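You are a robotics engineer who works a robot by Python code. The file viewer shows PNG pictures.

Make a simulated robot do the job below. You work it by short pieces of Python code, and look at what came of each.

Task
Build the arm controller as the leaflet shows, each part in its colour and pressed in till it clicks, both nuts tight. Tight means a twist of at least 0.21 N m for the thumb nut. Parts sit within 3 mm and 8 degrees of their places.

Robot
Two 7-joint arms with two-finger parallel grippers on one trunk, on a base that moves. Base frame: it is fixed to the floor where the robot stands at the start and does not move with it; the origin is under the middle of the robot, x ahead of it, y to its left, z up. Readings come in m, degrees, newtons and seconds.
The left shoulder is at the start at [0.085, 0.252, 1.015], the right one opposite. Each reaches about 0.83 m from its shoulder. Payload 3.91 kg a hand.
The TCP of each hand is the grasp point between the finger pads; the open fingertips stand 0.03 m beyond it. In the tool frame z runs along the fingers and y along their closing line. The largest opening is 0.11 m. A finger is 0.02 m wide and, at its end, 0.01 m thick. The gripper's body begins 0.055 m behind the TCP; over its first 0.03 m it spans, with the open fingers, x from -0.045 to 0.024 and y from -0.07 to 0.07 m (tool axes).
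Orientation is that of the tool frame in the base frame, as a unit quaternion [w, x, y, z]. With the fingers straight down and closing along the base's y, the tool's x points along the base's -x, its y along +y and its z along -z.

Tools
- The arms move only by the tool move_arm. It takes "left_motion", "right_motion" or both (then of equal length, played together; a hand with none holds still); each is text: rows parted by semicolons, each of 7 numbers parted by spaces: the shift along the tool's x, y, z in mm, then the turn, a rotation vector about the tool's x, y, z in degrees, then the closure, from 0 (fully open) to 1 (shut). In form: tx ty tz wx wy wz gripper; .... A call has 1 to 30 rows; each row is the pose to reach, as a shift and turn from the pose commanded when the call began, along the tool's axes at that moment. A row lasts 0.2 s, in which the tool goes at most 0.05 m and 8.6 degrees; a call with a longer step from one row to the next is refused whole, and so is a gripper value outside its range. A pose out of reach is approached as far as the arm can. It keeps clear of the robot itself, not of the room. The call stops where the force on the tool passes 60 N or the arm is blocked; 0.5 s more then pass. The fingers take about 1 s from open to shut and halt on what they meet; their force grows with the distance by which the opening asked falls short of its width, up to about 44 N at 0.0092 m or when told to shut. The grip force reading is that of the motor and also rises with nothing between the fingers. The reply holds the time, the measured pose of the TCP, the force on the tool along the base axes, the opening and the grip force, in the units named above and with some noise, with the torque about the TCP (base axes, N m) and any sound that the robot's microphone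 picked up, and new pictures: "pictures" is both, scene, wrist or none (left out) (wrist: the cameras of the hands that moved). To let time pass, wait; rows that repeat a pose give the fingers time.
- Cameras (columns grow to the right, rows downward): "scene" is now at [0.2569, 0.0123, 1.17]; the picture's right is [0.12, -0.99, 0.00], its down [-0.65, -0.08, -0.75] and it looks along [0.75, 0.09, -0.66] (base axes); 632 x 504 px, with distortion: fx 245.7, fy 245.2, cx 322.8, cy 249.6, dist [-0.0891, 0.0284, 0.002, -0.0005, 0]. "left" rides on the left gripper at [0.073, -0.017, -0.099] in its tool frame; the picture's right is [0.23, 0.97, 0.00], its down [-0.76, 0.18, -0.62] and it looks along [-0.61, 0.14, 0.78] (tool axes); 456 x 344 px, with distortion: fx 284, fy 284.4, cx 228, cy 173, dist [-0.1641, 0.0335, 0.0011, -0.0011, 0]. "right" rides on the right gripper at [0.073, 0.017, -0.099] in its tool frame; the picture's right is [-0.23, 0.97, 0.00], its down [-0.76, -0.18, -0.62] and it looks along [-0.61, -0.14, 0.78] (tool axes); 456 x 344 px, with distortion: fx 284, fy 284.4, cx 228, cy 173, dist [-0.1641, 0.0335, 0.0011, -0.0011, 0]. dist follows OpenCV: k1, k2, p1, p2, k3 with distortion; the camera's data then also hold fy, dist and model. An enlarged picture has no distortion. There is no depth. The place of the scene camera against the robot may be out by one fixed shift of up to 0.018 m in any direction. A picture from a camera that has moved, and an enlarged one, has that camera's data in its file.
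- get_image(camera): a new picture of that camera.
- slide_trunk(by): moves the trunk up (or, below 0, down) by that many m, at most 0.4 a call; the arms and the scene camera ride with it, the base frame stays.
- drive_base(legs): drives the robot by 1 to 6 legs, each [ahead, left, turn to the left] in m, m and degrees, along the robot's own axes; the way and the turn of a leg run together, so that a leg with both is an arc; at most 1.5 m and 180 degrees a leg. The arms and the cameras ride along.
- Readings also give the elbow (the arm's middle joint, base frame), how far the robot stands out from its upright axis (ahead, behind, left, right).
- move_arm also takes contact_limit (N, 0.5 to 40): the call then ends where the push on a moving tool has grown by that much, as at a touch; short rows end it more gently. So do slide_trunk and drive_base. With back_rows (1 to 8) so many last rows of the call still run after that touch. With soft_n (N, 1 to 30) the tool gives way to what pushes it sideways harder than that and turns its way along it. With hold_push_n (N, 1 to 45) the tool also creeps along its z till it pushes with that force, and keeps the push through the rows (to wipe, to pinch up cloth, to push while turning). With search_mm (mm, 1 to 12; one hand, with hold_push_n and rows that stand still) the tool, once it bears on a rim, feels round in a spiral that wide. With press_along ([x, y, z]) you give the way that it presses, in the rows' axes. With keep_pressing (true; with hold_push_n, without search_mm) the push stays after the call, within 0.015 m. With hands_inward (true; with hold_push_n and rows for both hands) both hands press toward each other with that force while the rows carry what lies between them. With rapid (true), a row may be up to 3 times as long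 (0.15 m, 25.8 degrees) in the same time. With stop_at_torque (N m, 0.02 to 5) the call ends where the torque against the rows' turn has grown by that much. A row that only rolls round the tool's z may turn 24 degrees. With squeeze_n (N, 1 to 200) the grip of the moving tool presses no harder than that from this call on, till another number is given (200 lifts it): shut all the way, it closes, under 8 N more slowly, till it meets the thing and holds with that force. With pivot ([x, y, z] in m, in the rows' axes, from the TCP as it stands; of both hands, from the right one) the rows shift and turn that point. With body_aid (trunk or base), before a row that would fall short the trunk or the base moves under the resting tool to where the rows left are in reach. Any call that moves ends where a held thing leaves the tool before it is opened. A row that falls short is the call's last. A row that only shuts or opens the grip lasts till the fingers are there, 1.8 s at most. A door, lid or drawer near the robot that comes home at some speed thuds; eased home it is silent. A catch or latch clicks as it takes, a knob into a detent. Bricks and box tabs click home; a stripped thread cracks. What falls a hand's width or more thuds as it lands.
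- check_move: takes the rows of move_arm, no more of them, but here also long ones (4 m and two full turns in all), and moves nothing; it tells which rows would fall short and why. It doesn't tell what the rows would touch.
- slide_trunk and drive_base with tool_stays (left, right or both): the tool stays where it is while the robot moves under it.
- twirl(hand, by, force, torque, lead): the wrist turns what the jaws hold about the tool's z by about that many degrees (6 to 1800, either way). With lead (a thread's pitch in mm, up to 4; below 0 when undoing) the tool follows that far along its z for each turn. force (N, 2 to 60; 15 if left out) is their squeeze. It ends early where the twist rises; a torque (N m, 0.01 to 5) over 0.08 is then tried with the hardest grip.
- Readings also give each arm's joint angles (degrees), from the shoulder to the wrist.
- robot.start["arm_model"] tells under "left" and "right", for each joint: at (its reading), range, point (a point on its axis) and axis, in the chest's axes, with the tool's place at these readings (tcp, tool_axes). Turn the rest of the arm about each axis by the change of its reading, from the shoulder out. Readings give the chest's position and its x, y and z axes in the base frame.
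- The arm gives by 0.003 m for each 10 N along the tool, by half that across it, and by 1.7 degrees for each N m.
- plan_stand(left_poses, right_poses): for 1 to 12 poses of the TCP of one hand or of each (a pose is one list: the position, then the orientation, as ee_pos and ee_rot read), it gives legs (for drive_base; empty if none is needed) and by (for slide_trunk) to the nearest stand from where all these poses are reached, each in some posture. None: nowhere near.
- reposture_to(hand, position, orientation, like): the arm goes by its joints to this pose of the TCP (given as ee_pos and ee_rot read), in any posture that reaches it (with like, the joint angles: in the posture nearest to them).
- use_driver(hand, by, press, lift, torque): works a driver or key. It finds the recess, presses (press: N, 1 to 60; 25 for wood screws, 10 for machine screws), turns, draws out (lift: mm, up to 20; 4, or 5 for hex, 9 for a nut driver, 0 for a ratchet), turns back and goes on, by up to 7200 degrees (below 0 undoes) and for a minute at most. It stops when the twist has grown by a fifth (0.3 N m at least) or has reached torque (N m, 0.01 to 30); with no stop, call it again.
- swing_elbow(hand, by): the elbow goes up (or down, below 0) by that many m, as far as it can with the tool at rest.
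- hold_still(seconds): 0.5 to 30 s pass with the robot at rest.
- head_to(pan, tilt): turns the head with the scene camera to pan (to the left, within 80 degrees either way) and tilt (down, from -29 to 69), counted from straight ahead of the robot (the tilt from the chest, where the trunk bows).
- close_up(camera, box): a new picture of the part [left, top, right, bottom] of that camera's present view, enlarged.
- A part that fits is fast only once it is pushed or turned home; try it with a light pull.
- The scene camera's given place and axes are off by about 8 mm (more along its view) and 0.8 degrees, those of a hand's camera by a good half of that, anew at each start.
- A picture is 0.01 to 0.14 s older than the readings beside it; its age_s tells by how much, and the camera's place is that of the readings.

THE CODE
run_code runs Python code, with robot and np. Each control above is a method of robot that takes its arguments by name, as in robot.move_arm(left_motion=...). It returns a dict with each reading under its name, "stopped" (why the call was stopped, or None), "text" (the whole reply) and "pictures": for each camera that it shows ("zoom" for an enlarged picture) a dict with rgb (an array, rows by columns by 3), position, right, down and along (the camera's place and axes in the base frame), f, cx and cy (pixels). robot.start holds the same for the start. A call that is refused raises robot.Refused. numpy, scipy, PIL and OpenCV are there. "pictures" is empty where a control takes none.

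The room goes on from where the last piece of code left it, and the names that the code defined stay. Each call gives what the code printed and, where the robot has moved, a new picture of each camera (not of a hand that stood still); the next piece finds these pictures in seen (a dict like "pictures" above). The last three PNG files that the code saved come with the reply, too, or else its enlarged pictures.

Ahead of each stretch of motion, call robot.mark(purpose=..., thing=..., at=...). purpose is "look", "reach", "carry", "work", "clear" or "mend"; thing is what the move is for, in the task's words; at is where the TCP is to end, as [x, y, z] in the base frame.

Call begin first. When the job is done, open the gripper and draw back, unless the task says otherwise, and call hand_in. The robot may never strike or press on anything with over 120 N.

Request:
begin()

```text
The code runs in /workdir/runs/start0.
clock: 0.0
left_ee_pos: [0.4086, 0.4472, 1.0584]
left_ee_rot: [-0.001, 0.0, 1.0, 0.0]
left_wrist_force: [-0.2, -0.1, -0.5]
left_moment: [-0.01, 0.01, 0.0]
left_width: 0.1102
left_gripper_force: 0.0
left_joint angles: [29.0, 115.7, 27.4, 103.4, 120.3, -102.2, 24.3]
left_elbow: [0.126, 0.5451, 1.1691]
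right_ee_pos: [0.4314, -0.023, 1.1418]
right_ee_rot: [0.001, 0.0, 1.0, 0.001]
right_wrist_force: [0.0, 0.7, -0.3]
right_moment: [0.01, 0.02, -0.01]
right_width: 0.1098
right_gripper_force: 0.1
right_joint angles: [154.7, 11.1, -71.9, 82.0, -61.5, 115.2, -97.8]
right_elbow: [0.367, -0.2875, 1.1876]
trunk travel left (down, up): [-0.275, 0.239]
robot x, y, heading: [-0.005, 0.0019, -0.0]
stands out: [0.48, 0.319, 0.622, 0.36]
chest position: [0.0687, -0.0002, 1.0279]
chest axes: [[0.82, 0.0, -0.5723], [0.0, 1.0, 0.0], [0.5723, 0.0, 0.82]]
head pan, tilt: [6.7, 41.0]
at 0 s; pictures: scene, right, left
```

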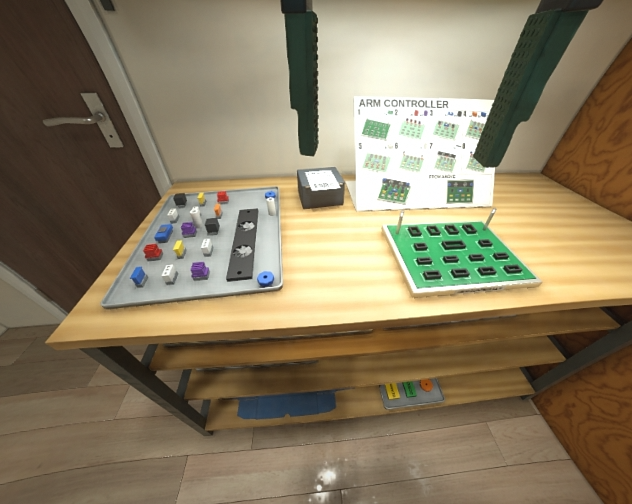

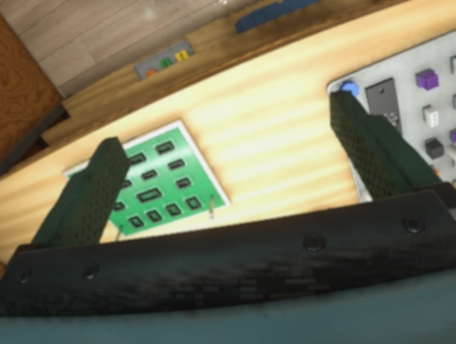

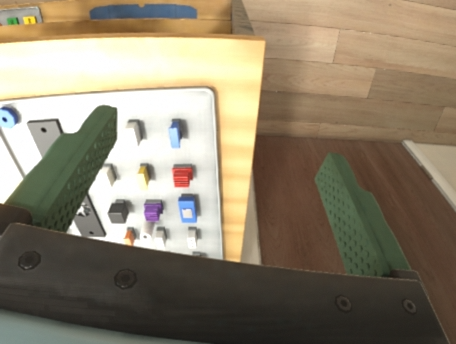

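```python
from PIL import Image
import json
print(robot.start.keys())
print(robot.start['arm_model'])
def save(p,name,scale=1):
    im=Image.fromarray(p['rgb'] if isinstance(p,dict) else p)
    if scale!=1: im=im.resize((int(im.width*scale),int(im.height*scale)),Image.LANCZOS)
    im.save(name)
r=robot.close_up(camera='scene',box=[345,90,505,215])
z=r['pictures']['zoom']
print({k:v for k,v in z.items() if k!='rgb'}, z['rgb'].shape)
save(z,'leaf.png')
r=robot.close_up(camera='scene',box=[95,170,295,320])
save(r['pictures']['zoom'],'tray.png')
r=robot.close_up(camera='scene',box=[375,190,550,310])
save(r['pictures']['zoom'],'board.png')
print(r['text'])
```

```text
dict_keys(['stopped', 'text', 'clock', 'left_ee_pos', 'left_ee_rot', 'left_wrist_force', 'left_moment', 'left_width', 'left_gripper_force', 'left_joint angles', 'left_elbow', 'right_ee_pos', 'right_ee_rot', 'right_wrist_force', 'right_moment', 'right_width', 'right_gripper_force', 'right_joint angles', 'right_elbow', 'trunk travel left (down, up)', 'robot x, y, heading', 'stands out', 'chest position', 'chest axes', 'head pan, tilt', 'pictures', 'arm_model'])
{'left': {'at': [28.97, 115.68, 27.35, 103.37, 120.31, -102.21, 24.32], 'range': [[-66.0, 170.0], [-23.0, 147.0], [-147.0, 147.0], [2.0, 144.0], [-164.0, 164.0], [-115.0, 115.0], [-172.0, 172.0]], 'point': [[0.02, 0.182, 0.0], [0.02, 0.252, 0.0], [-0.001, 0.342, 0.0379], [-0.0326, 0.546, 0.15], [0.0252, 0.5314, 0.2337], [0.1525, 0.4474, 0.3764], [0.184, 0.4474, 0.3313]], 'axis': [[0.0, -1.0, 0.0], [0.8749, 0.0, 0.4844], [0.2099, -0.9012, -0.3791], [0.7897, 0.3849, -0.4778], [-0.6094, 0.4021, -0.6833], [-0.3373, -0.9115, -0.2355], [-0.5724, 0.0, 0.82]], 'slides': [False, False, False, False, False, False, False], 'tcp': [0.2613, 0.4474, 0.2206], 'tool_axes':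 [[-0.82, -0.0004, -0.5724], [-0.0004, 1.0, -0.0003], [0.5724, 0.0, -0.82]]}, 'right': {'at': [154.67, 11.1, -71.87, 81.99, -61.49, 115.16, -97.81], 'range': [[-66.0, 170.0], [-23.0, 147.0], [-147.0, 147.0], [2.0, 144.0], [-164.0, 164.0], [-115.0, 115.0], [-172.0, 172.0]], 'point': [[0.02, -0.182, 0.0], [0.02, -0.252, 0.0], [0.0619, -0.2712, 0.0886], [0.1536, -0.2881, 0.3041], [0.1529, -0.2096, 0.3704], [0.1232, -0.0223, 0.458], [0.1547, -0.0223, 0.4129]], 'axis': [[0.0, -1.0, 0.0], [0.9039, 0.0, -0.4278], [0.4198, -0.1926, 0.887], [-0.8846, -0.3053, 0.3524], [-0.1425, 0.8966, 0.4192], [-0.8124, 0.136, -0.567], [0.5724, 0.0001, -0.82]], 'slides': [False, False, False, False, False, False, False], 'tcp': [0.2319, -0.0223, 0.3022], 'tool_axes': [[-0.82, 0.0001, -0.5724], [0.0, 1.0, 0.0002], [0.5724, 0.0001, -0.82]]}}
{'position': array([0.2569, 0.0123, 1.17  ]), 'right': array([ 0.1163, -0.9932,  0.    ]), 'down': array([-0.652 , -0.0764, -0.7543]), 'along': array([ 0.7492,  0.0878, -0.6565]), 'f': 896.1, 'cx': -81.3, 'cy': 629.4, 'age_s': 0.028} (504, 632, 3)
3.32 times; it has an f, cx and cy of its own
at 0 s; pictures: leaf.png, tray.png, board.png
```

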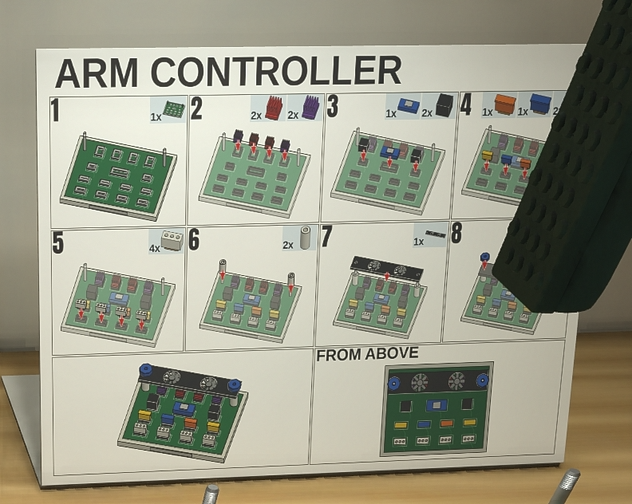

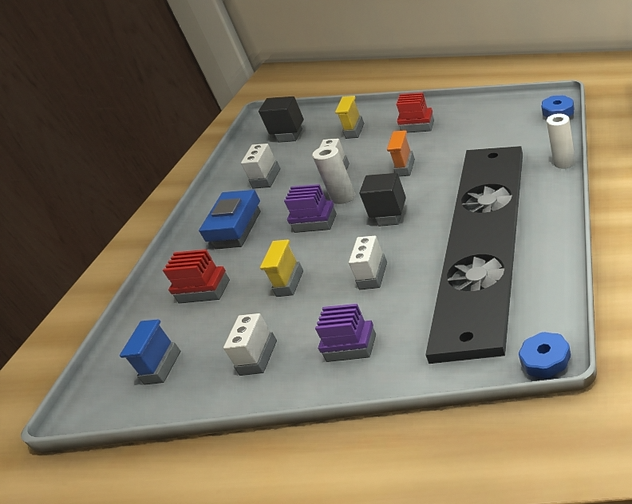

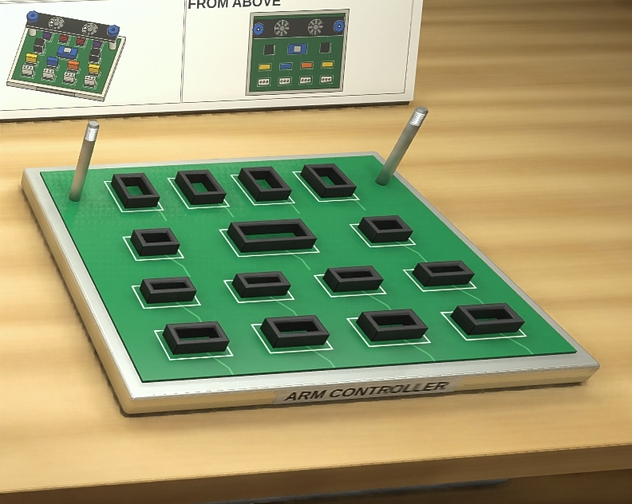

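```python
r=robot.close_up(camera='scene',box=[352,106,437,176]); save(r['pictures']['zoom'],'l1.png',2)
print(r['text'])
r=robot.close_up(camera='scene',box=[420,104,505,174]); save(r['pictures']['zoom'],'l2.png',2)
r=robot.close_up(camera='scene',box=[372,160,482,215]); save(r['pictures']['zoom'],'l3.png',2)
```

```text
6.57 times; it has an f, cx and cy of its own
at 0 s; pictures: l1.png, l2.png, l3.png
```

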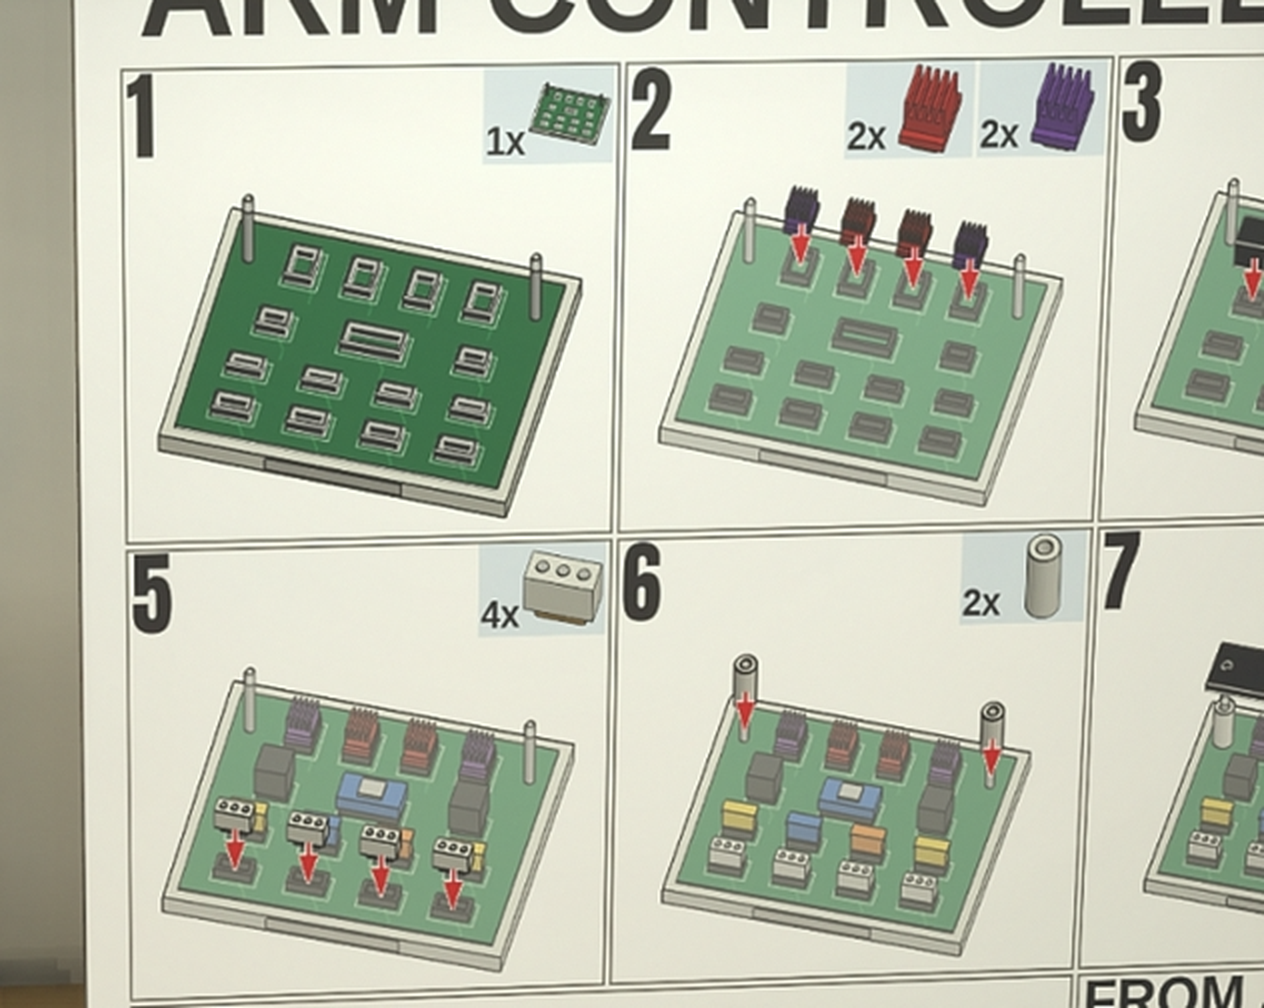

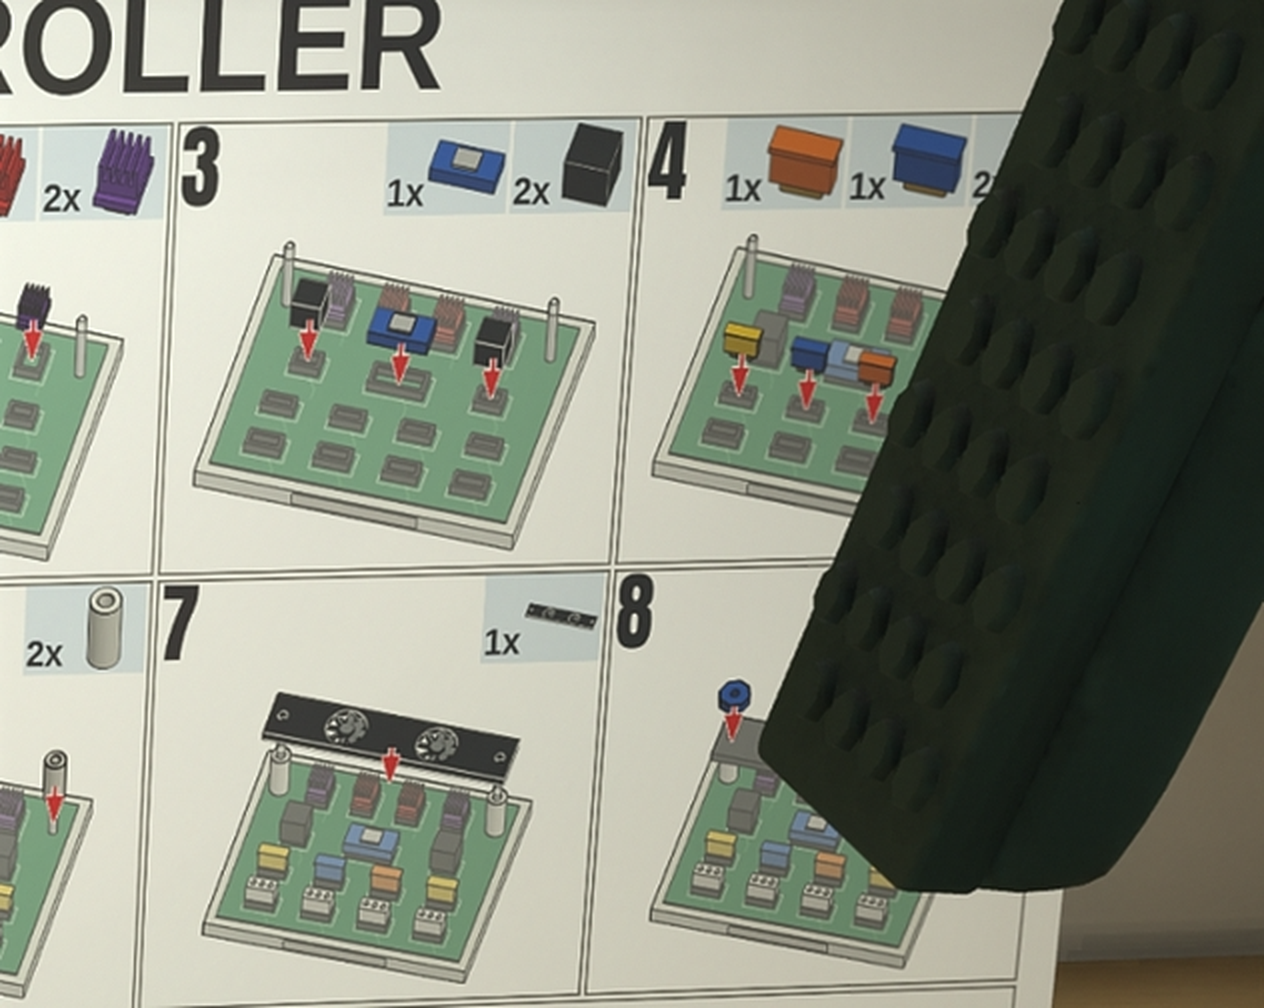

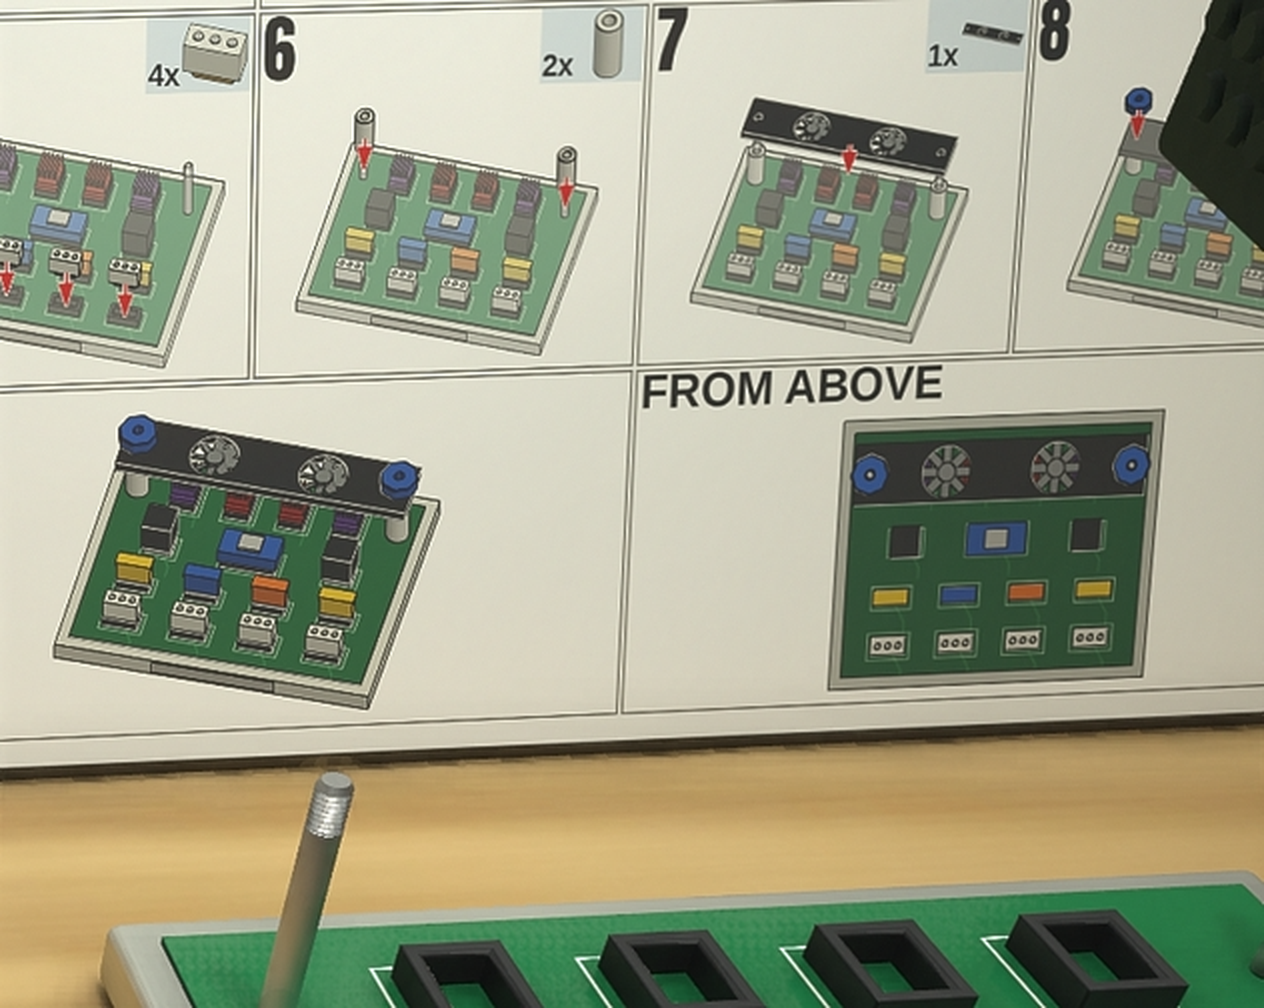

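```python
r=robot.close_up(camera='scene',box=[285,155,360,215]); save(r['pictures']['zoom'],'box.png')
r=robot.close_up(camera='left',box=[0,70,250,270]); zl0=r['pictures']['zoom']; save(zl0,'zl.png',2)
print({k:v for k,v in zl0.items() if k!='rgb'}, zl0['rgb'].shape)
r=robot.close_up(camera='right',box=[55,105,245,250]); zr0=r['pictures']['zoom']; save(zr0,'zr.png',2)
print({k:v for k,v in zr0.items() if k!='rgb'}, zr0['rgb'].shape)
for c,p in robot.start['pictures'].items(): print(c,{k:v for k,v in p.items() if k!='rgb'})
```

```text
{'position': array([0.3375, 0.4284, 1.1584]), 'right': array([-0.2265,  0.974 , -0.0014]), 'down': array([0.7615, 0.1781, 0.6231]), 'along': array([ 0.6072,  0.1401, -0.7821]), 'f': 429.1, 'cx': 409.1, 'cy': 179.6, 'age_s': 0.031} (347, 456, 3)
{'position': array([ 0.3583, -0.0038,  1.2412]), 'right': array([2.266e-01, 9.740e-01, 8.000e-04]), 'down': array([ 0.7622, -0.1779,  0.6223]), 'along': array([ 0.6062, -0.1405, -0.7827]), 'f': 630.8, 'cx': 415.9, 'cy': 162.9, 'age_s': 0.049} (347, 456, 3)
scene {'position': array([0.2569, 0.0123, 1.17  ]), 'right': array([ 0.1163, -0.9932,  0.    ]), 'down': array([-0.652 , -0.0764, -0.7543]), 'along': array([ 0.7492,  0.0878, -0.6565]), 'f': 245.7, 'cx': 322.8, 'cy': 249.6, 'fy': 245.2, 'dist': array([-0.0891,  0.0284,  0.002 , -0.0005,  0.    ]), 'model': 'radial', 'age_s': 0.028}
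right {'position': array([ 0.3583, -0.0038,  1.2412]), 'right': array([2.266e-01, 9.740e-01, 8.000e-04]), 'down': array([ 0.7622, -0.1779,  0.6223]), 'along': array([ 0.6062, -0.1405, -0.7827]), 'f': 284.0, 'cx': 228.0, 'cy': 173.0, 'fy': 284.4, 'dist': array([-0.1641,  0.0335,  0.0011, -0.0011,  0.    ]), 'model': 'radial', 'age_s': 0.049}
left {'position': array([0.3375, 0.4284, 1.1584]), 'right': array([-0.2265,  0.974 , -0.0014]), 'down': array([0.7615, 0.1781, 0.6231]), 'along': array([ 0.6072,  0.1401, -0.7821]), 'f': 284.0, 'cx': 228.0, 'cy': 173.0, 'fy': 284.4, 'dist': array([-0.1641,  0.0335,  0.0011, -0.0011,  0.    ]), 'model': 'radial', 'age_s': 0.031}
at 0 s; pictures: box.png, zl.png, zr.png
```

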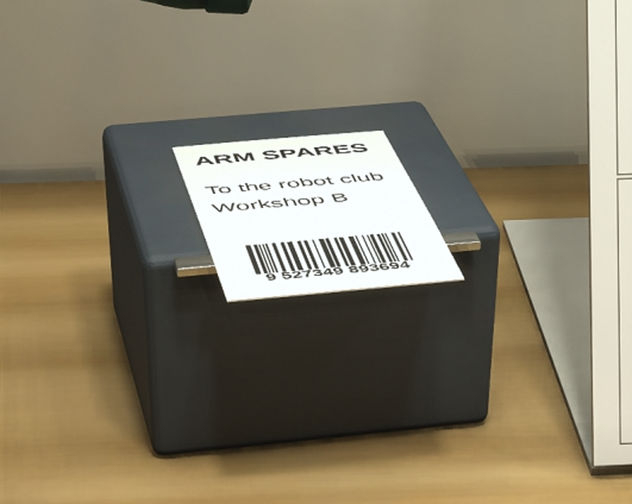

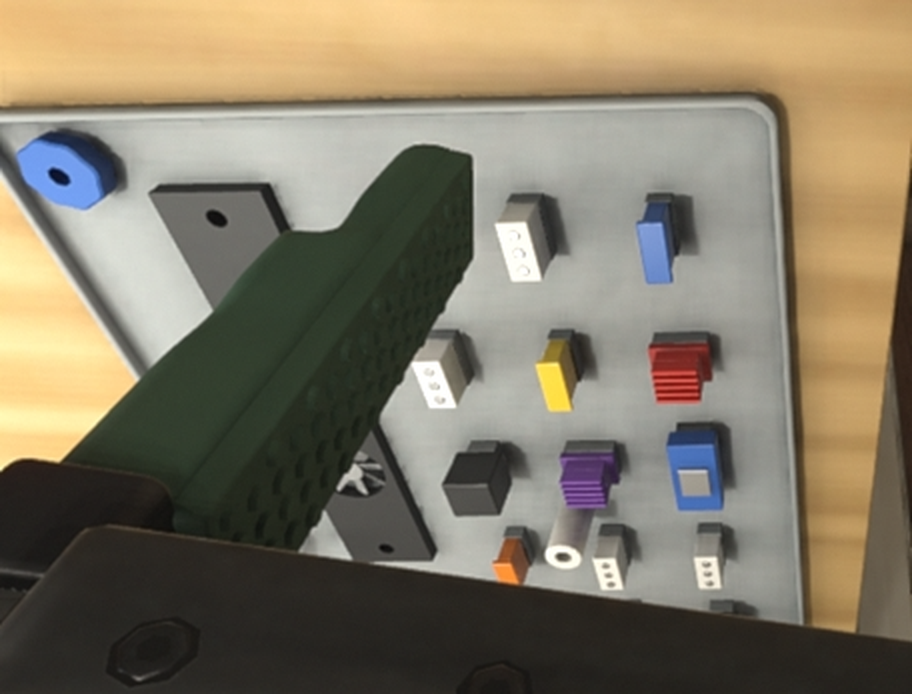

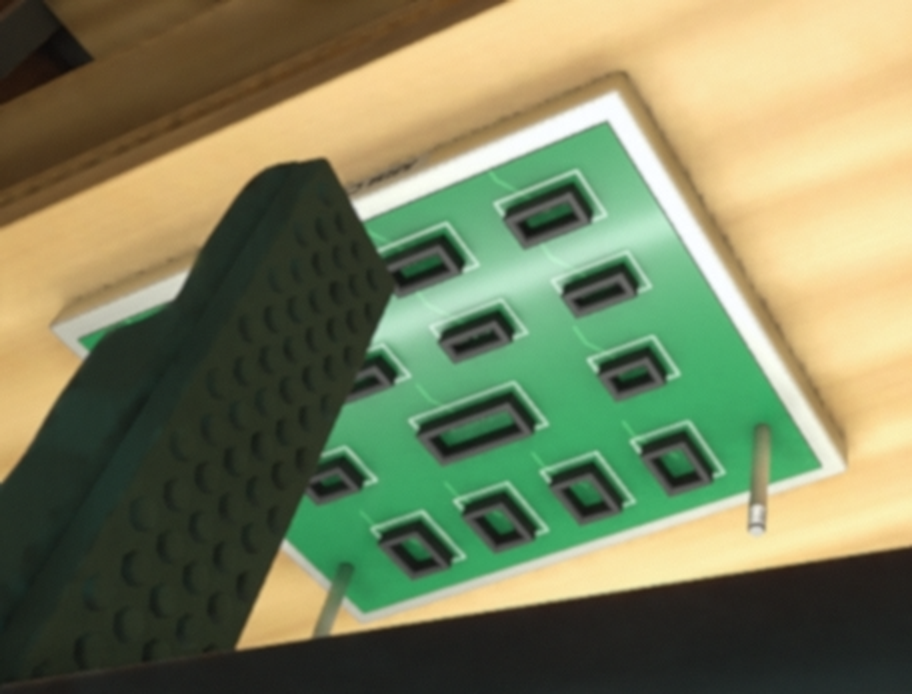

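```python
import cv2, pickle
from scipy.spatial.transform import Rotation as Rot
from scipy.optimize import least_squares
np.set_printoptions(precision=4,suppress=True,linewidth=160)
def camR(p): return np.stack([p['right'],p['down'],p['along']],1)
def ray(p,u,v):
    if 'dist' in p and p['dist'] is not None:
        K=np.array([[p['f'],0,p['cx']],[0,p.get('fy',p['f']),p['cy']],[0,0,1]])
        x,y=cv2.undistortPoints(np.array([[[u,v]]],float),K,np.array(p['dist'],float))[0,0]
    else:
        x,y=(u-p['cx'])/p['f'],(v-p['cy'])/p['f']
    d=camR(p)@np.array([x,y,1.]); return np.array(p['position']),d/np.linalg.norm(d)
def onz(p,u,v,z):
    o,d=ray(p,u,v); return o+d*(z-o[2])/d[2]
def tri(rays):
    A=np.zeros((3,3));b=np.zeros(3)
    for o,d in rays:
        M=np.eye(3)-np.outer(d,d);A+=M;b+=M@o
    X=np.linalg.solve(A,b)
    return X,[float(np.linalg.norm(np.cross(X-o,d))) for o,d in rays]
def proj(p,X):
    X=np.atleast_2d(X); c=(X-np.array(p['position']))@camR(p)
    x=c[:,0]/c[:,2];y=c[:,1]/c[:,2]
    if 'dist' in p and p['dist'] is not None:
        k1,k2,p1,p2,k3=p['dist'];r2=x*x+y*y;g=1+k1*r2+k2*r2*r2+k3*r2**3
        x,y=x*g+2*p1*x*y+p2*(r2+2*x*x),y*g+p1*(r2+2*y*y)+2*p2*x*y
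    return np.stack([x*p['f']+p['cx'],y*p.get('fy',p['f'])+p['cy']],1)
def zoom(cam,box): return robot.close_up(camera=cam,box=[int(round(b)) for b in box])['pictures']['zoom']
sb1=zoom('scene',[378,200,470,300]); save(sb1,'sb1.png',2)
sb2=zoom('scene',[450,200,548,298]); save(sb2,'sb2.png',2)
st0=zoom('scene',[95,170,295,320]); save(st0,'st0.png',2)
for p in (sb1,sb2,st0): print(p['f'],p['cx'],p['cy'],p['rgb'].shape)
```

```text
1195.5 -190.1 251.2 (504, 632, 3)
1183.6 -576.6 258.0 (504, 632, 3)
720.8 713.5 268.6 (504, 632, 3)
at 0 s; pictures: sb1.png, sb2.png, st0.png
```

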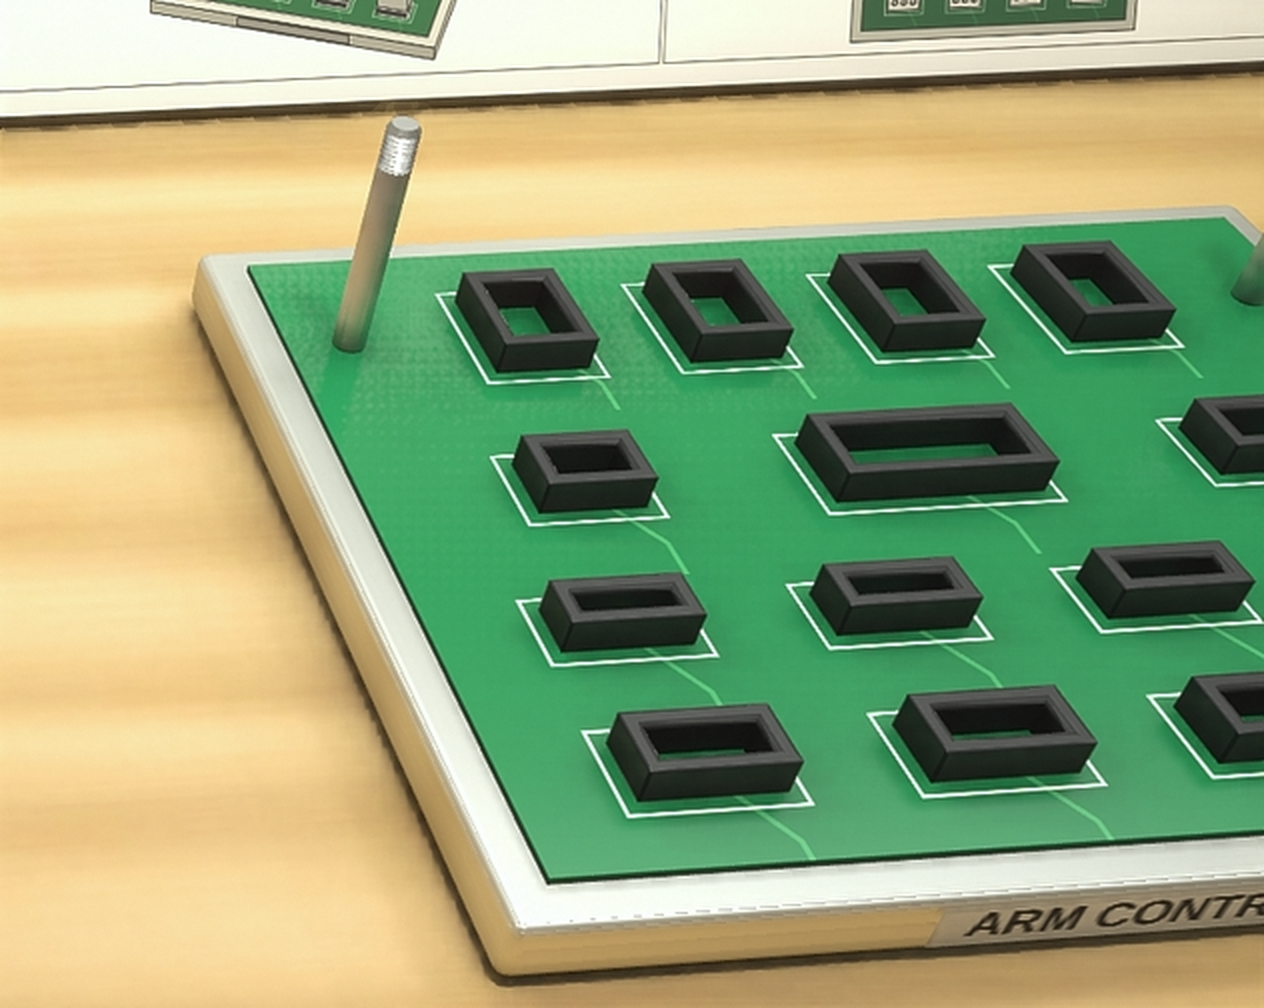

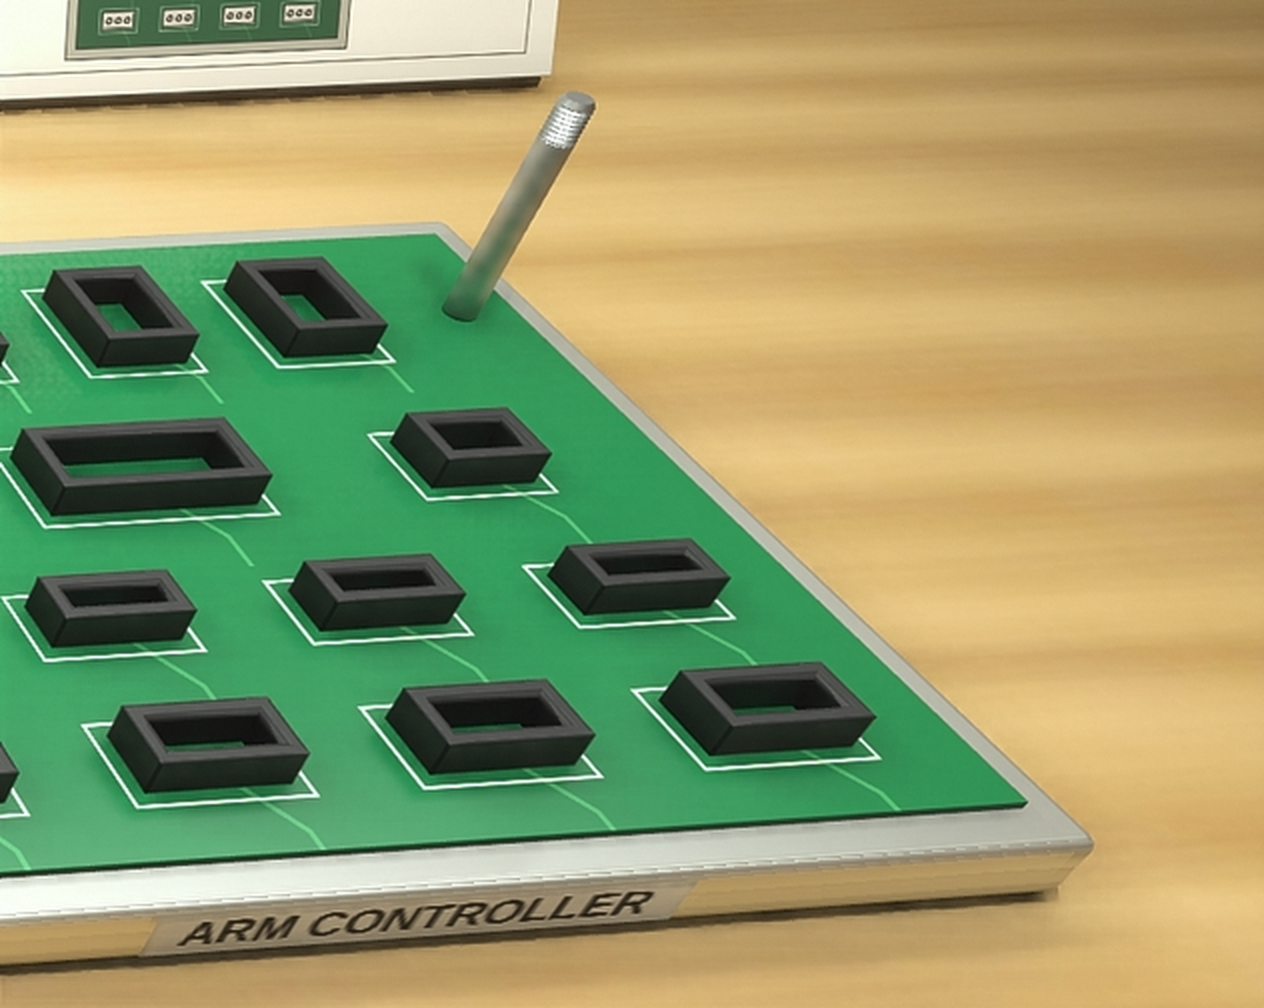

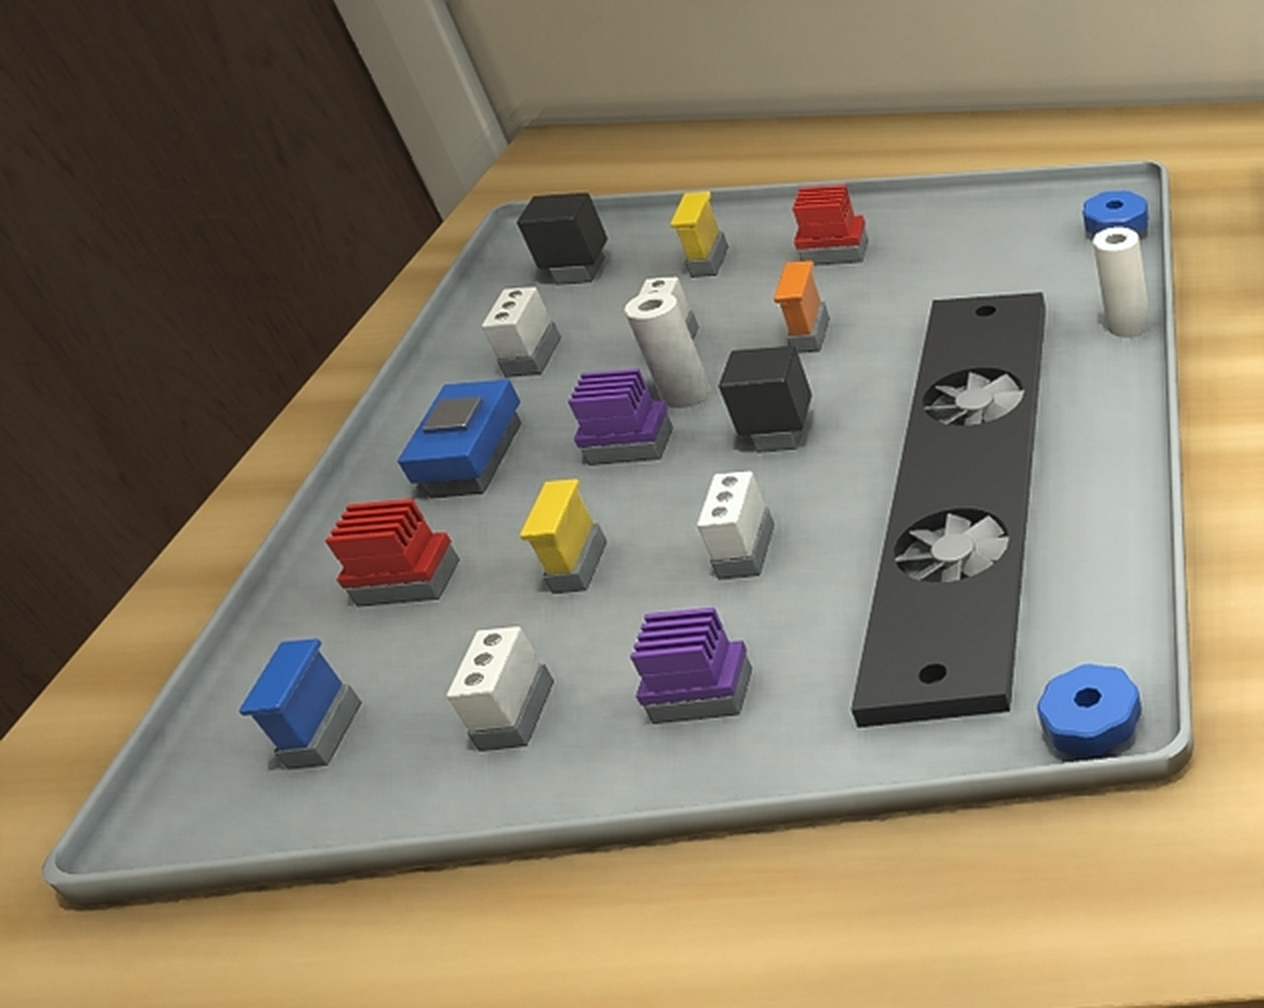

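```python
def h(u,v,s=2): return ((u+.5)/s-.5,(v+.5)/s-.5)
T={'nut1':((1088,697),(59,176)),'hole1':((932,673),(216,217)),'hole2':((985,311),(387,548)),
'term_f':((483,659),(520,253)),'term_2':((725,497),(435,385)),'sp':((650,305),(563,556)),'term_b':((509,304),(709,574)),
'chip':((450,413),(694,482)),'blue':((281,676),(655,253)),'yel':((552,509),(555,386))}
for k,(a,b) in T.items():
    print(k,*tri([ray(st0,*h(*a)),ray(zl0,*h(*b))]))
B={'pcbFL':((548,881),(608,122)),'pcbBL':((248,266),(822,467)),'stud':((404,124),(757,529)),'studb':((349,344),(763,430)),'pcbBR':((1226,218),(364,613))}
for k,(a,b) in B.items():
    print(k,*tri([ray(sb1,*h(*a)),ray(zr0,*h(*b))]))
```

```text
nut1 [0.5635 0.1576 0.8288] [0.005271636020268613, 0.005271636020268373]
hole1 [0.5725 0.2145 0.824 ] [0.005509861751245032, 0.005509861751244923]
hole2 [0.7834 0.2717 0.8287] [0.004859660984847746, 0.004859660984847823]
term_f [0.547  0.3488 0.8423] [0.006700268662064157, 0.006700268662064009]
term_2 [0.6312 0.3107 0.8433] [0.005836781278567513, 0.005836781278567436]
sp [0.7177 0.3794 0.8653] [0.005449500299973825, 0.005449500299973824]
term_b [0.7356 0.458  0.8495] [0.005763956929714643, 0.005763956929714439]
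chip [0.6662 0.4396 0.8453] [0.006467643103592016, 0.006467643103592076]
blue [0.5316 0.4048 0.8447] [0.007440277998346625, 0.007440277998346629]
yel [0.6161 0.3668 0.8455] [0.00641625635812796, 0.006416256358127854]
pcbFL [ 0.5709 -0.1344  0.8176] [0.005796295596262637, 0.005796295596262683]
pcbBL [ 0.7639 -0.0949  0.8212] [0.007853125833414246, 0.007853125833414238]
stud [ 0.7316 -0.1152  0.8845] [0.0071246905658087735, 0.007124690565808716]
studb [ 0.7371 -0.1168  0.8189] [0.007297398180728979, 0.007297398180729081]
pcbBR [ 0.7989 -0.3382  0.833 ] [0.008786313839692757, 0.008786313839692765]
at 0 s; pictures: none, as the robot has not moved
```

```python
def corr(p,d):
    q=dict(p); Rm=Rot.from_rotvec(d[3:6]).as_matrix()
    q['position']=np.array(p['position'])+d[:3]
    for k in ('right','down','along'): q[k]=Rm@np.array(p[k])
    return q
def f(x):
    ds,dl,dr=x[:6],x[6:12],x[12:18]; res=[]
    P={}
    for k,(a,b) in T.items():
        X,e=tri([ray(corr(st0,ds),*h(*a)),ray(corr(zl0,dl),*h(*b))]);res.append(e[0]/0.0003);P[k]=X
    for k,(a,b) in B.items():
        X,e=tri([ray(corr(sb1,ds),*h(*a)),ray(corr(zr0,dr),*h(*b))]);res.append(e[0]/0.0003);P[k]=X
    z=lambda k:P[k][2]
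    res+=[(z('hole1')-z('hole2'))/.0007,(z('term_f')-z('term_2'))/.0007,(z('term_f')-z('term_b'))/.0007,(z('blue')-z('yel'))/.0007,
      (z('pcbFL')-z('pcbBL'))/.0007,(z('pcbBR')-z('pcbBL'))/.0007,(z('studb')-z('pcbBL'))/.001]
    res+=list((P['stud']-P['studb'])[:2]/.001)
    res+=list(ds[:3]/.009)+list(ds[3:]/.009)+list(dl[:3]/.003)+list(dl[3:]/.005)+list(dr[:3]/.003)+list(dr[3:]/.005)
    f.P=P
    return np.array(res)
s=least_squares(f,np.zeros(18)+1e-4,diff_step=None,x_scale=0.01); print(s.x.reshape(3,6),s.cost); f(s.x)
for k,v in f.P.items(): print(k,v)
ds0=s.x[:6]
sc=corr(robot.start['pictures']['scene'],ds0)
for uv in [(47,342),(300,325),(631,298),(172,183),(540,174)]: print(uv,onz(sc,*uv,0.805))
```

```text
[[ 0.0098 -0.0026  0.0015 -0.0056 -0.0009 -0.0177]
 [ 0.0008 -0.0002 -0.001  -0.0016 -0.      0.0022]
 [-0.0019  0.0005  0.0008  0.0062  0.005   0.0042]] 12.248718469601972
nut1 [0.5751 0.1497 0.823 ]
hole1 [0.5854 0.2072 0.8171]
hole2 [0.8084 0.2643 0.8167]
term_f [0.5618 0.3447 0.8334]
term_2 [0.649  0.3052 0.8336]
sp [0.743  0.3765 0.8528]
term_b [0.7657 0.4597 0.8336]
chip [0.6906 0.4397 0.8311]
blue [0.547  0.4027 0.8348]
yel [0.6348 0.3633 0.8346]
pcbFL [ 0.5485 -0.1245  0.8539]
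pcbBL [ 0.7274 -0.0905  0.8541]
stud [ 0.7005 -0.1097  0.9099]
studb [ 0.7025 -0.1103  0.8521]
pcbBR [ 0.7717 -0.3231  0.8542]
(47, 342) [0.4076 0.4803 0.805 ]
(300, 325) [0.4889 0.0683 0.805 ]
(631, 298) [ 0.6073 -0.5745  0.805 ]
(172, 183) [0.9836 0.6045 0.805 ]
(540, 174) [ 1.2358 -0.7631  0.805 ]
at 0 s; pictures: none, as the robot has not moved
```

```python
def f2(x):
    r=f(x); P=f.P
    return np.r_[r,(P['pcbFL'][2]-P['hole1'][2]-0.006)/0.003]
s=least_squares(f2,np.zeros(18)+1e-4,x_scale=0.01); print(s.x.reshape(3,6),s.cost); f(s.x)
for k,v in f.P.items(): print(k,v)
ds0=s.x[:6]
sc=corr(robot.start['pictures']['scene'],ds0)
for uv in [(47,342),(300,325),(631,298),(172,183),(540,174)]: print(uv,onz(sc,*uv,0.81))
def quat(Rm):
    x,y,z,w=Rot.from_matrix(Rm).as_quat(); return [w,x,y,z]
def Rq(q): return Rot.from_quat([q[1],q[2],q[3],q[0]]).as_matrix()
R0=np.diag([-1.,1,-1])
def Rdown(yaw): return Rot.from_euler('z',yaw,degrees=True).as_matrix()@R0
def pose(p,yaw): return [float(v) for v in list(p)+quat(Rdown(yaw))]
for yb in (-78,102):
    L=[pose([0.81,0.49,0.87],14),pose([0.55,0.40,0.87],14),pose([0.83,0.21,0.87],14),pose([0.77,-0.33,0.92],12),pose([0.77,-0.29,0.87],yb),pose([0.62,-0.33,0.87],yb)]
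    r=robot.plan_stand(left_poses=L); print(r['text'])
```

```text
[[ 0.0065 -0.0002 -0.0021 -0.0046 -0.0015 -0.0193]
 [-0.0022 -0.0009 -0.0024 -0.0012  0.0021  0.0002]
 [ 0.0015  0.0009  0.0026  0.0082  0.0032  0.0031]] 14.602645413222701
nut1 [0.5692 0.1505 0.8232]
hole1 [0.5796 0.2076 0.8172]
hole2 [0.801  0.264  0.8168]
term_f [0.5567 0.3442 0.8332]
term_2 [0.6431 0.3048 0.8335]
sp [0.7366 0.3754 0.8525]
term_b [0.7593 0.4581 0.8334]
chip [0.6848 0.4384 0.8309]
blue [0.5423 0.4018 0.8344]
yel [0.6293 0.3625 0.8344]
pcbFL [ 0.568  -0.1331  0.8246]
pcbBL [ 0.7618 -0.0968  0.8247]
stud [ 0.7324 -0.1175  0.8852]
studb [ 0.7348 -0.1182  0.8226]
pcbBR [ 0.8091 -0.3483  0.8248]
(47, 342) [0.4022 0.4725 0.81  ]
(300, 325) [0.4808 0.0694 0.81  ]
(631, 298) [ 0.595 -0.558  0.81 ]
(172, 183) [0.9666 0.5939 0.81  ]
(540, 174) [ 1.2084 -0.7435  0.81  ]
legs: [[0.225, -0.15, 0.0], [0.0, 0.0, -30.0]]
by: 0.0
legs: [[0.225, -0.15, 0.0], [0.0, 0.0, -30.0]]
by: 0.0
at 0 s; pictures: scene
```

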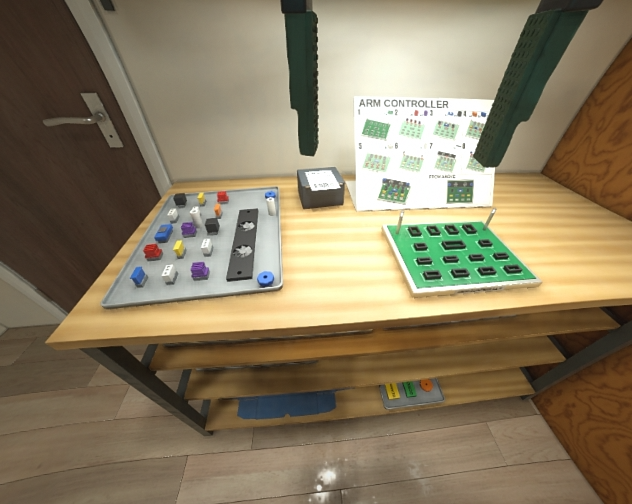

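```python
for p in ([0.95,0.1,0.87],[1.0,0.0,0.87],[1.05,0.0,0.87],[1.1,0.0,0.87],[1.2,0.0,0.87],[1.4,0.0,0.87]):
    r=robot.plan_stand(left_poses=[pose(p,12)]); print(p,r['text'].replace('\n',' | '))
print({k:v for k,v in r.items() if k!='pictures'})
for uv in [(210,433),(520,395)]: print(uv,onz(sc,*uv,0.0))
save(zoom('scene',[150,330,550,504]),'floor.png')
```

```text
[0.95, 0.1, 0.87] legs: [[0.225, -0.15, 0.0], [0.0, 0.0, -30.0]] | by: 0.0
[1.0, 0.0, 0.87] legs: [[0.225, -0.15, 0.0], [0.0, 0.0, -60.0]] | by: 0.0
[1.05, 0.0, 0.87] legs: [[0.225, -0.15, 0.0], [0.0, 0.0, -60.0]] | by: 0.0
[1.1, 0.0, 0.87] legs: None | by: None
[1.2, 0.0, 0.87] legs: None | by: None
[1.4, 0.0, 0.87] legs: None | by: None
{'stopped': None, 'text': 'legs: None\nby: None', 'legs': None, 'by': None}
(210, 433) [0.442  0.4772 0.    ]
(520, 395) [ 0.7024 -0.8425  0.    ]
at 0 s; pictures: scene, floor.png
```

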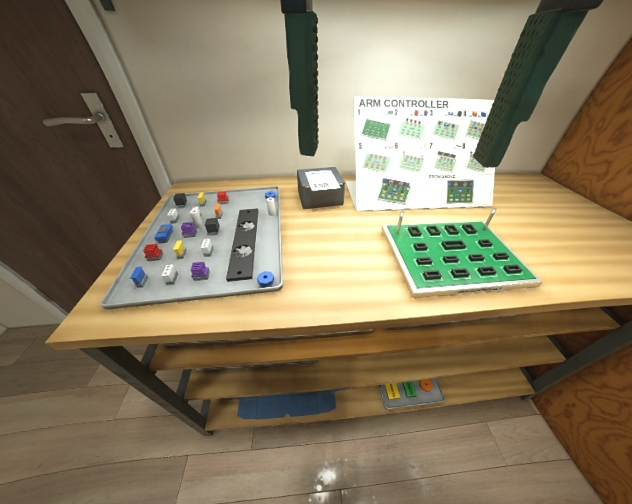

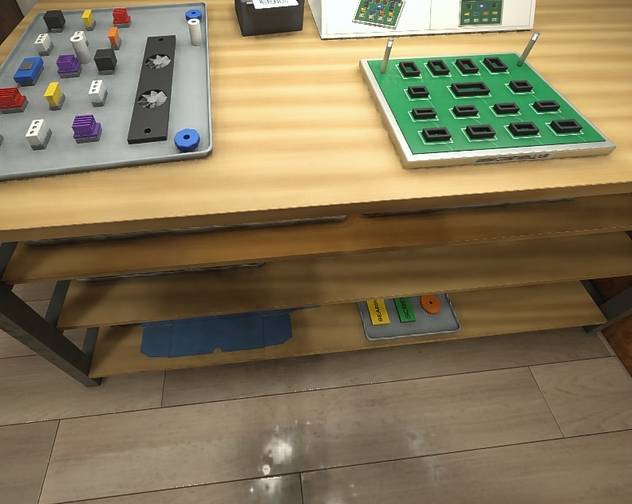

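```python
for p in ([-1.1,0.0,0.87],[-1.3,0.3,0.87],[0,1.3,0.87],[-0.2,1.5,0.87],[0.85,0.45,0.87],[0.95,0.45,0.87],[1.05,-0.3,0.87],[0.9,0.2,0.87]):
    r=robot.plan_stand(left_poses=[pose(p,12)]); print(p,r['text'].replace('\n',' | '))
AM=robot.start['arm_model']
def fk(side,q):
    m=AM[side]; Tm=np.eye(4); pts=[]
    for a,p,ax,qi in zip(m['at'],m['point'],m['axis'],q):
        p=np.array(p);ax=np.array(ax)/np.linalg.norm(ax)
        pts.append(Tm[:3,:3]@p+Tm[:3,3])
        Rm=Rot.from_rotvec(ax*np.radians(qi-a)).as_matrix()
        M=np.eye(4);M[:3,:3]=Rm;M[:3,3]=p-Rm@p;Tm=Tm@M
    return Tm[:3,:3]@np.array(m['tcp'])+Tm[:3,3],Tm[:3,:3]@np.array(m['tool_axes']).T,np.array(pts)
Cp=np.array(robot.start['chest position']);Ca=np.array(robot.start['chest axes']).T
p,Rm,pts=fk('left',robot.start['left_joint angles']);print(Cp+Ca@p,Ca@Rm,(Ca@pts.T).T+Cp)
r=robot.check_move(left_motion='-300 0 150 0 0 0 0'); print(r['text']); print(r.keys())
```

```text
[-1.1, 0.0, 0.87] legs: [[-0.45, -0.075, 0.0], [0.0, 0.0, 60.0]] | by: 0.0
[-1.3, 0.3, 0.87] legs: [[-0.525, 0.225, 0.0], [0.0, 0.0, 90.0]] | by: 0.0
[0, 1.3, 0.87] legs: [[0.0, 0.6, 0.0]] | by: 0.0
[-0.2, 1.5, 0.87] legs: [[-0.225, 0.75, 0.0]] | by: 0.0
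[0.85, 0.45, 0.87] legs: [[0.15, 0.15, 0.0], [0.0, 0.0, -30.0]] | by: 0.0
[0.95, 0.45, 0.87] legs: [[0.15, 0.3, 0.0], [0.0, 0.0, -60.0]] | by: 0.0
[1.05, -0.3, 0.87] legs: [[0.3, -0.525, 0.0], [0.0, 0.0, -60.0]] | by: 0.0
[0.9, 0.2, 0.87] legs: [[0.225, -0.15, 0.0], [0.0, 0.0, -30.0]] | by: 0.0
[0.4092 0.447  1.0597] [[-1.      0.0007  0.0014]
 [ 0.0008  1.      0.0006]
 [-0.0014  0.0006 -1.    ]] [[0.0851 0.1818 1.0165]
 [0.0851 0.2518 1.0165]
 [0.0896 0.3418 1.0596]
 [0.1277 0.5457 1.1697]
 [0.223  0.531  1.2054]
 [0.4089 0.4469 1.2497]
 [0.409  0.4469 1.1947]]
left hand would fall short: row 1 (row 1: joint 2 at its end (1 is at the shoulder); short by 0.034 m and 0.0 degrees; no clear posture reaches the last pose from here; it does with the base 0.1 m ahead and 0.0 to the left; it does with the tool turned by [21.0, -21.0, 0.0] degrees about the base axes; with body_aid the robot looks for a place from which the rows are in reach)
dict_keys(['stopped', 'text', 'left hand would fall short', 'pictures'])
at 0 s; pictures: scene
```

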